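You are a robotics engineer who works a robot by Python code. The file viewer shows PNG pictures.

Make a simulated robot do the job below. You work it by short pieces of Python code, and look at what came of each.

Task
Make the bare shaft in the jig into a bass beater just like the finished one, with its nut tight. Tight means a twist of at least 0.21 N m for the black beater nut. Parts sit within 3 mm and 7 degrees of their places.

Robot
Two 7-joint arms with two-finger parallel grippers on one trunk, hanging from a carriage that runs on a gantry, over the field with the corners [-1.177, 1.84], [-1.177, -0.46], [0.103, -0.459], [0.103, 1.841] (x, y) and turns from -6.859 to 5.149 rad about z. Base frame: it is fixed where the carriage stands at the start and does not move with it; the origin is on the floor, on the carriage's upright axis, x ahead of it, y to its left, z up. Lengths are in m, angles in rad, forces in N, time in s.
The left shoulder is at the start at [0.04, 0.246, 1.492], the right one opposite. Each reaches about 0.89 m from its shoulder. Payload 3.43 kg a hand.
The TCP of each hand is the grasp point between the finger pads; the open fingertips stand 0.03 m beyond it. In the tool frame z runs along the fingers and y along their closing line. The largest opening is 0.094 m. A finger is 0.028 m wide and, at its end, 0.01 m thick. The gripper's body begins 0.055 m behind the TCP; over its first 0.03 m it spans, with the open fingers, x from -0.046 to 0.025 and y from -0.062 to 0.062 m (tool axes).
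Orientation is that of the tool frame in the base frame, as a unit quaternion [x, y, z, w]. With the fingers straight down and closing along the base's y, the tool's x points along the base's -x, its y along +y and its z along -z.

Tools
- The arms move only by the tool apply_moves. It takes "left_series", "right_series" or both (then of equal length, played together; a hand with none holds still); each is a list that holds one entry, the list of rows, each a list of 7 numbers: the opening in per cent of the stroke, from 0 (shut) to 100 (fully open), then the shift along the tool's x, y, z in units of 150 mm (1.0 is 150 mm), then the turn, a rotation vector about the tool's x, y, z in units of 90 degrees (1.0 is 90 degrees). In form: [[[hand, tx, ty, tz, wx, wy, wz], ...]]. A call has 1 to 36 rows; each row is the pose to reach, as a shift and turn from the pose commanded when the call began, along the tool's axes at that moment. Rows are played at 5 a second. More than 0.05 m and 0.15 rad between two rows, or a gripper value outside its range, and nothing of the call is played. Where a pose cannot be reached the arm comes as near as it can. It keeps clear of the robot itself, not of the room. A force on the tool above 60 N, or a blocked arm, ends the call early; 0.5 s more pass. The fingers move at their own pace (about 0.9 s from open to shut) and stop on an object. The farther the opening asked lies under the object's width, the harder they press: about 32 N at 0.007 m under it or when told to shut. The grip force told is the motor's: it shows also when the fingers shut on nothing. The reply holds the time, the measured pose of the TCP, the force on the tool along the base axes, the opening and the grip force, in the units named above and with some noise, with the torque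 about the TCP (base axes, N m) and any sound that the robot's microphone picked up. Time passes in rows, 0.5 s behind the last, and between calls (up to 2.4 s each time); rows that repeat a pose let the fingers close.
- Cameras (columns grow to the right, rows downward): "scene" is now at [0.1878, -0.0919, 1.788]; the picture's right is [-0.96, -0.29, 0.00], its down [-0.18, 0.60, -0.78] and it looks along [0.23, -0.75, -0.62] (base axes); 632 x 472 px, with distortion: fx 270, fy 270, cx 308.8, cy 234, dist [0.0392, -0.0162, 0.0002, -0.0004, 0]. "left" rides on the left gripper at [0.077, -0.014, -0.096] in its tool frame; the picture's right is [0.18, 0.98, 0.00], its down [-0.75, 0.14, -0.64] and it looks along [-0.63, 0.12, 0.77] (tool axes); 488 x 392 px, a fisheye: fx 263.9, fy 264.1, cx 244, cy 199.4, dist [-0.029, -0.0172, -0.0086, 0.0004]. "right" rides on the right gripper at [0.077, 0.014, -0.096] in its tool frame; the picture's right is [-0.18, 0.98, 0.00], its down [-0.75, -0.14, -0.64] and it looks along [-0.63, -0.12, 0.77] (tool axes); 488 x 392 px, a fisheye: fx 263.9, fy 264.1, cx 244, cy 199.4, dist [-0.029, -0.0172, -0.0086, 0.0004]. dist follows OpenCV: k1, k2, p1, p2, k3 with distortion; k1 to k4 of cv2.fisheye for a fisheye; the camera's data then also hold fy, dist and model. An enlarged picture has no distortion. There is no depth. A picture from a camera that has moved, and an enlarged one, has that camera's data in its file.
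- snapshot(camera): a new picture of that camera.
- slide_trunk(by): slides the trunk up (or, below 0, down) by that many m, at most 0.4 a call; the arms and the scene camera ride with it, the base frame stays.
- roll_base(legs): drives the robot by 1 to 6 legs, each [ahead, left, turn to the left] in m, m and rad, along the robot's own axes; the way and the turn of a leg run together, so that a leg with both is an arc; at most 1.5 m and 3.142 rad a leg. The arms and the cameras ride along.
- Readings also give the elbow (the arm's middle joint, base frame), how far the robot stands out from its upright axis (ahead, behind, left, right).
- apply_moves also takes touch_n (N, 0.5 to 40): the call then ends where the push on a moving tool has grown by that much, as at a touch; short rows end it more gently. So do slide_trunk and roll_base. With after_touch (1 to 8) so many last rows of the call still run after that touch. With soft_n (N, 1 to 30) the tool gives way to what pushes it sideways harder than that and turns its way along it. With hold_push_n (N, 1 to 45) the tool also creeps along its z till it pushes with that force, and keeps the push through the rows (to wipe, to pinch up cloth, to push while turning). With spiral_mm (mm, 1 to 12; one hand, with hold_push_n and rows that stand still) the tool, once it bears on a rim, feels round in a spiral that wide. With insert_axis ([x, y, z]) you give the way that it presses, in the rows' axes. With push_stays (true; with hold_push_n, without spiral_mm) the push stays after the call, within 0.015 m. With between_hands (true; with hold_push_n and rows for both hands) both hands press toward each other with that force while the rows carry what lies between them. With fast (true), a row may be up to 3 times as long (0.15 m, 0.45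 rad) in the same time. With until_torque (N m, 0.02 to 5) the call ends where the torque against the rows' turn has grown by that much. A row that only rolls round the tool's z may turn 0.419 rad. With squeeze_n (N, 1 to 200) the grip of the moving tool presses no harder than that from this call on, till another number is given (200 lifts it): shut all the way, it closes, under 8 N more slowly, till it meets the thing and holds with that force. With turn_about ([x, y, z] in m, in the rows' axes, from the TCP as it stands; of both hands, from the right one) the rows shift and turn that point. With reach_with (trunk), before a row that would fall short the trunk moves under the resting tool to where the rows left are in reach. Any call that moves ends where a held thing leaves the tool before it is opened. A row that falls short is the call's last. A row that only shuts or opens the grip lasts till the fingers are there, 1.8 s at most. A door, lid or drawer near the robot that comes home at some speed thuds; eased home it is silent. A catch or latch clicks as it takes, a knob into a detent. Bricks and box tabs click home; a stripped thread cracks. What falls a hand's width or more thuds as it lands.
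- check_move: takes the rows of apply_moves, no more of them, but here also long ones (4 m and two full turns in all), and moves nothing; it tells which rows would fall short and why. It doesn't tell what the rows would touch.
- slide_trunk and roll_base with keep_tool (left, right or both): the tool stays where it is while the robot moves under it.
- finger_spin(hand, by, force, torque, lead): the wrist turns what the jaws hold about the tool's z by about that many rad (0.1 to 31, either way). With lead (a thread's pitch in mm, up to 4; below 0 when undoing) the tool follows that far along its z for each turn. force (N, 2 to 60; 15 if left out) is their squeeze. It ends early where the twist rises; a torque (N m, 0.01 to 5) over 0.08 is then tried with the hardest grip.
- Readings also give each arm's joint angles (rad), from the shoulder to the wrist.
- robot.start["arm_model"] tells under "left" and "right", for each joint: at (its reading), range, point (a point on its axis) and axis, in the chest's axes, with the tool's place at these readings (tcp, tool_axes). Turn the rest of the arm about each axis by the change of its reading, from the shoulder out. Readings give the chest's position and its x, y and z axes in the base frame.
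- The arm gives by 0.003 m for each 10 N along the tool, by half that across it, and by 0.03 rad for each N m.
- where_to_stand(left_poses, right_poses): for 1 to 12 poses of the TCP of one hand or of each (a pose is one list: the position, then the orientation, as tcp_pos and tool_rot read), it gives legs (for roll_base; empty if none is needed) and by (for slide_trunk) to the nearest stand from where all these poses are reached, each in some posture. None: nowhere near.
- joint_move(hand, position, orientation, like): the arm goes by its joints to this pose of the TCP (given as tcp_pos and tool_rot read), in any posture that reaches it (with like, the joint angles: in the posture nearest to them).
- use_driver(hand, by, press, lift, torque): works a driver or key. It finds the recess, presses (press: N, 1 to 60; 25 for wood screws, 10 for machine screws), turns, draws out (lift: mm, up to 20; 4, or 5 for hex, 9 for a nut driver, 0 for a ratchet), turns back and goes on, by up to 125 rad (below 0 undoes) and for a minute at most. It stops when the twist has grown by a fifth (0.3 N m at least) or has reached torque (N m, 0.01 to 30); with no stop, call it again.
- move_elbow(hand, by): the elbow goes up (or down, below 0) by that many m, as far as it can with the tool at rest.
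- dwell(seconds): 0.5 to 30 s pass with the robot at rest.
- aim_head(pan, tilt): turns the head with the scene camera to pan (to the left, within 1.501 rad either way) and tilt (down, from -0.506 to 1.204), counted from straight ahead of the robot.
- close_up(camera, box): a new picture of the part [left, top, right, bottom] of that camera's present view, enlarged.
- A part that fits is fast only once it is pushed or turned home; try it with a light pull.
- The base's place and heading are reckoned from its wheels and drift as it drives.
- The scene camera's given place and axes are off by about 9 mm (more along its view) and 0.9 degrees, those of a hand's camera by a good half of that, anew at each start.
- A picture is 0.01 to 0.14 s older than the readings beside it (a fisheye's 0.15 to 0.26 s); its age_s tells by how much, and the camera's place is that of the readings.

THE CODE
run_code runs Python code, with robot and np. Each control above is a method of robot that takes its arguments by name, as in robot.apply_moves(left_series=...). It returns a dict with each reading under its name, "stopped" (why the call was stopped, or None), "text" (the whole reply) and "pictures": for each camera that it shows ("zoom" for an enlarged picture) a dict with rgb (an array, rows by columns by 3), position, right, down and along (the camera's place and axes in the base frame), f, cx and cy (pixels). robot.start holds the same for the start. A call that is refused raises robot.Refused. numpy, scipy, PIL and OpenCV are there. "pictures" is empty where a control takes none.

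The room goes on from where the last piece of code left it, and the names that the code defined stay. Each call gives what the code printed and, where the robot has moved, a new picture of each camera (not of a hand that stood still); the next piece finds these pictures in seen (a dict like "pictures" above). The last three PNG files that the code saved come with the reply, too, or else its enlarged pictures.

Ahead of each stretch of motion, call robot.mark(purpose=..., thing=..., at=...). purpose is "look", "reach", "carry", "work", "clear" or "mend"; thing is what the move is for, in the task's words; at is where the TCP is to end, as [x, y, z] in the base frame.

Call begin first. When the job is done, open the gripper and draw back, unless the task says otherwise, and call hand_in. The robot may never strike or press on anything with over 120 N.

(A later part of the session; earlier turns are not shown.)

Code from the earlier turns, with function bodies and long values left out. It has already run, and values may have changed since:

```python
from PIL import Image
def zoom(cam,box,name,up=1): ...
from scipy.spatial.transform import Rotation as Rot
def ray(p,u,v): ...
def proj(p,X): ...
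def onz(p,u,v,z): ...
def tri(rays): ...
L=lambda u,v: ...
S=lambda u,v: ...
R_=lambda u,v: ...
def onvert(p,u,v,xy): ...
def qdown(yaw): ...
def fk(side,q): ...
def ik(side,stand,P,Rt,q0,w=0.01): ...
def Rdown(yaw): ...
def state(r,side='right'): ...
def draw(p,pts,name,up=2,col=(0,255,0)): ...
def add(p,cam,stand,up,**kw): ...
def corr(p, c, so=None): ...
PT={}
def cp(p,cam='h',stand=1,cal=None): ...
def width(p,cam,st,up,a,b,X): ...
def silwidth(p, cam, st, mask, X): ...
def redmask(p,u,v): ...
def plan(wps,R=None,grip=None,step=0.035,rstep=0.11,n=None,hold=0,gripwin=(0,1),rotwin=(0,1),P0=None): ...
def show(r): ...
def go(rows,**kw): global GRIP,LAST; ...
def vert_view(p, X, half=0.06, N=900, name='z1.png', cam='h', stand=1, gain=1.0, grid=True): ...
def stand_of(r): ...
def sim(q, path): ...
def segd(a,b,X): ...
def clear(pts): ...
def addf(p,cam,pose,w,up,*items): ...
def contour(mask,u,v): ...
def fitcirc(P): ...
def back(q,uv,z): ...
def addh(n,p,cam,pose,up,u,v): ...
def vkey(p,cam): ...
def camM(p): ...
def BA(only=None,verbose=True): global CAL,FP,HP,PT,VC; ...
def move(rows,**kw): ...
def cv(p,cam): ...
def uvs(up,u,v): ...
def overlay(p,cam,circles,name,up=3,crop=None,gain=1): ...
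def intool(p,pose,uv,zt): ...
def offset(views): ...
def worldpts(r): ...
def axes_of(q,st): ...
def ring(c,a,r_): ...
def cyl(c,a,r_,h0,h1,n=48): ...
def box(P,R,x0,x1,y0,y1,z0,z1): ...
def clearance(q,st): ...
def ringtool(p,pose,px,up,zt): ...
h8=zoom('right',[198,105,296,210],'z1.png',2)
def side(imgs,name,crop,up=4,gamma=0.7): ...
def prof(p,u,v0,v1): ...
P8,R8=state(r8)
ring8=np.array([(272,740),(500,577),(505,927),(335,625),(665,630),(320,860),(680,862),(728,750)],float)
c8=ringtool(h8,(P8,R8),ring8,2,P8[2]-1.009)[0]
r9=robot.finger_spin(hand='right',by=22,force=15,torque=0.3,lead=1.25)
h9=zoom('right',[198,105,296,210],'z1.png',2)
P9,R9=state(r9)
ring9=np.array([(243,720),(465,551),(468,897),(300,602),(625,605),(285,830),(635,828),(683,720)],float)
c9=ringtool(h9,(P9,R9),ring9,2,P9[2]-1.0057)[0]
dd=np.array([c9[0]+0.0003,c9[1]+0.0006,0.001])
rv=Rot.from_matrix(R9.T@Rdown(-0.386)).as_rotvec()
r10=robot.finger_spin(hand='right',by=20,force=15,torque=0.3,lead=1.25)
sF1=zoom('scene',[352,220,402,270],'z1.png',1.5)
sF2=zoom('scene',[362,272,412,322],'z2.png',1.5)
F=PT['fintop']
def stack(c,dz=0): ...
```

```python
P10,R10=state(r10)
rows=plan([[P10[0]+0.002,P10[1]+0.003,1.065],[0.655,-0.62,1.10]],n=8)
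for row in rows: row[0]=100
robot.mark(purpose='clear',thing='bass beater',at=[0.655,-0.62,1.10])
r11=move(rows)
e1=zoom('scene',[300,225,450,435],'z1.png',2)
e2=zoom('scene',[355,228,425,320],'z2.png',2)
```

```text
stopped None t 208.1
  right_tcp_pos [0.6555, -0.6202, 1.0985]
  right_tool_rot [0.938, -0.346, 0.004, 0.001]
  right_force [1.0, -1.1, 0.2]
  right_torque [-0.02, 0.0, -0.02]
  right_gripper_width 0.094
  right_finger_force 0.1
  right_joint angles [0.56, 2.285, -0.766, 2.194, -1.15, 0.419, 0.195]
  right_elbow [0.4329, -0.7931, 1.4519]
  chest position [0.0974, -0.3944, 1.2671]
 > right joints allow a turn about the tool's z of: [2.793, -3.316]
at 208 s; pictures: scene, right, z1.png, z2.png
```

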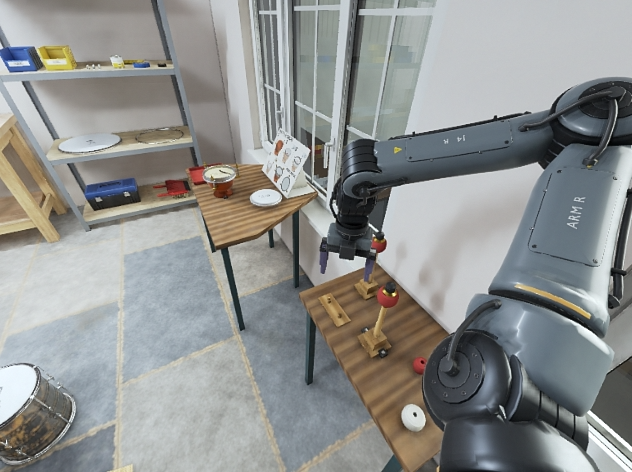

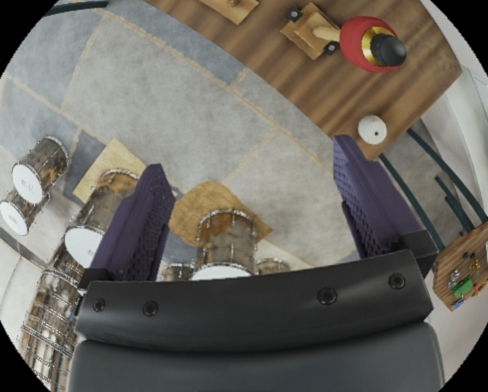

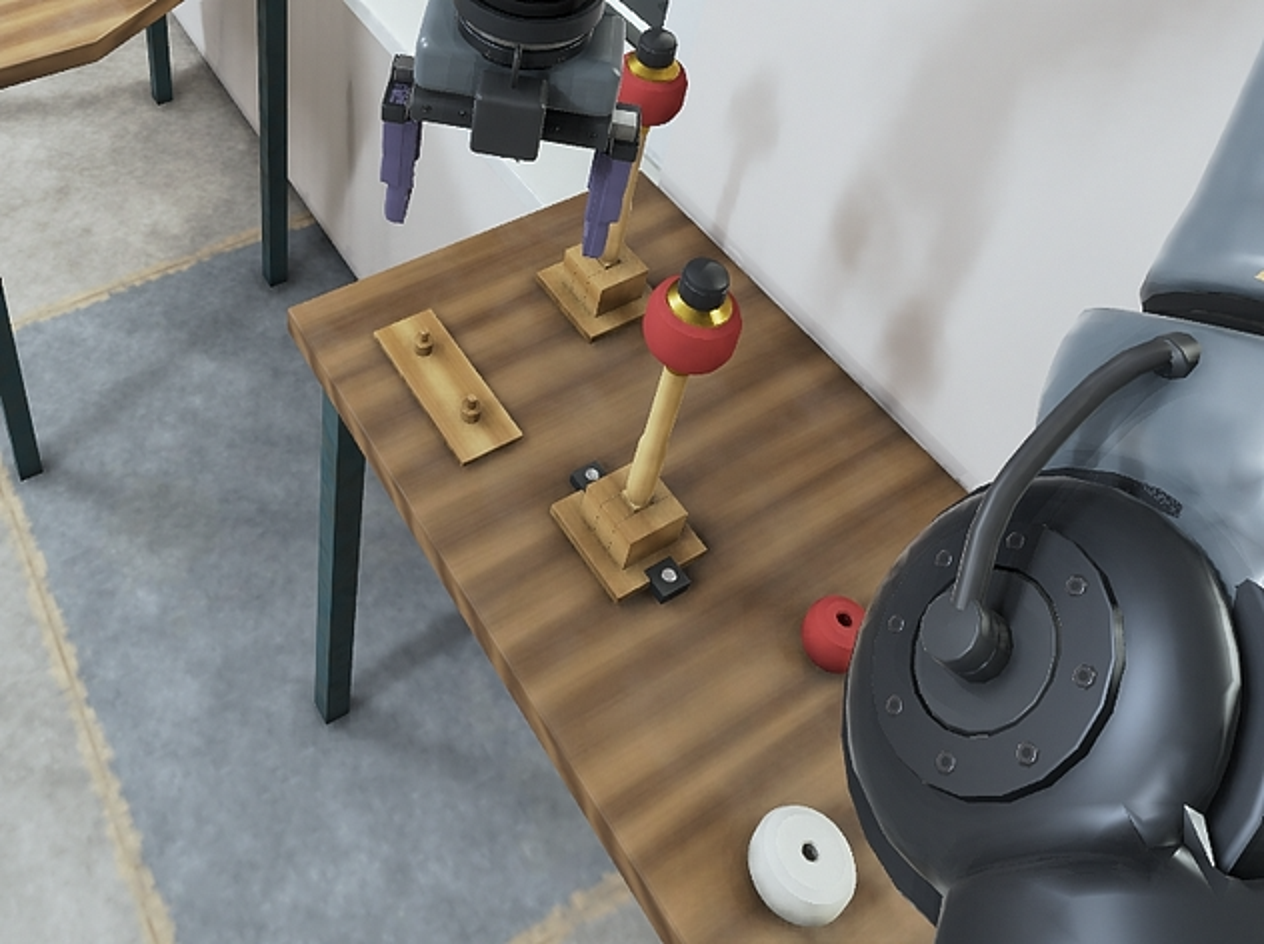

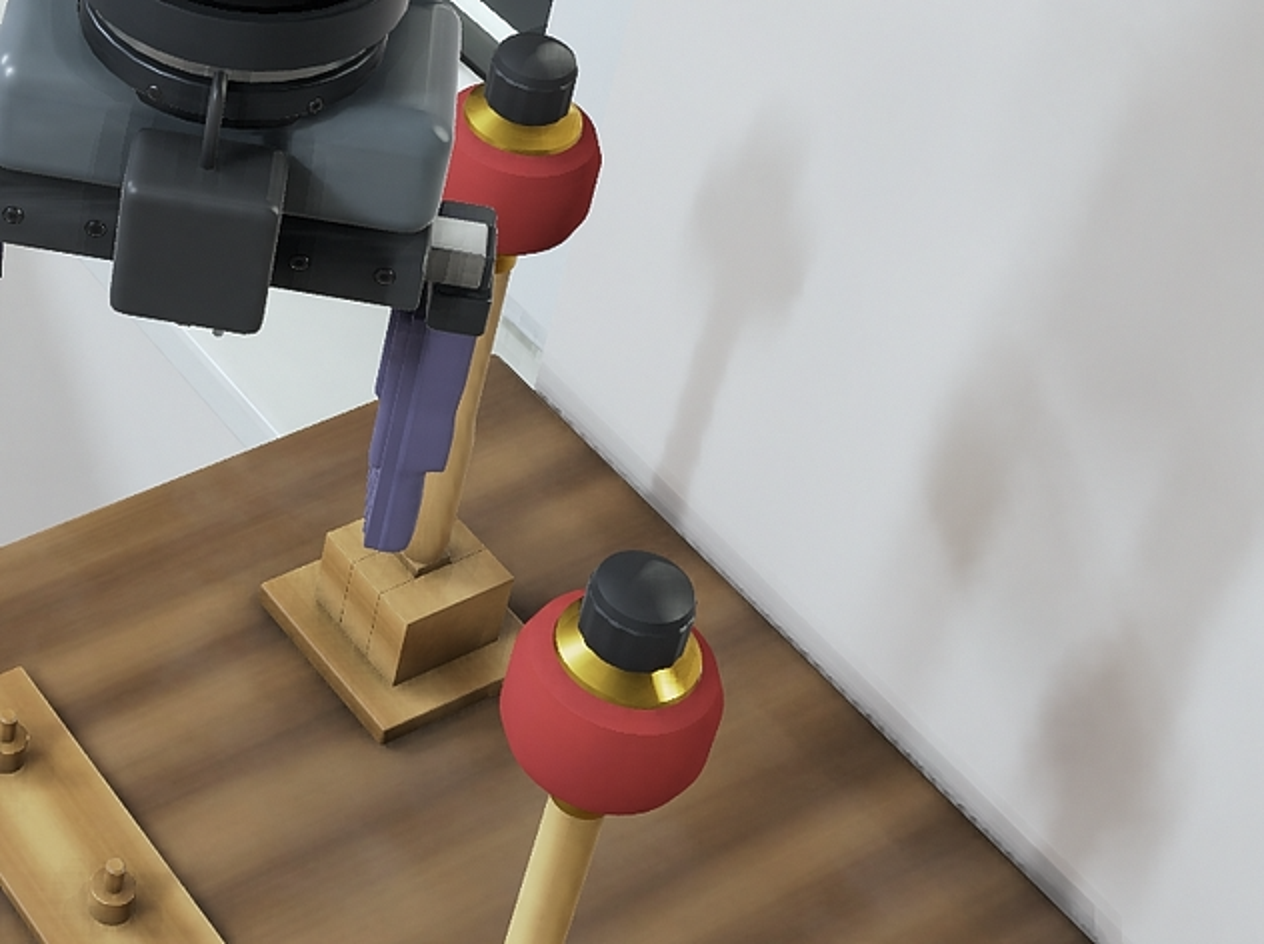

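Request:
hand_in()

```text
Handed in.
```

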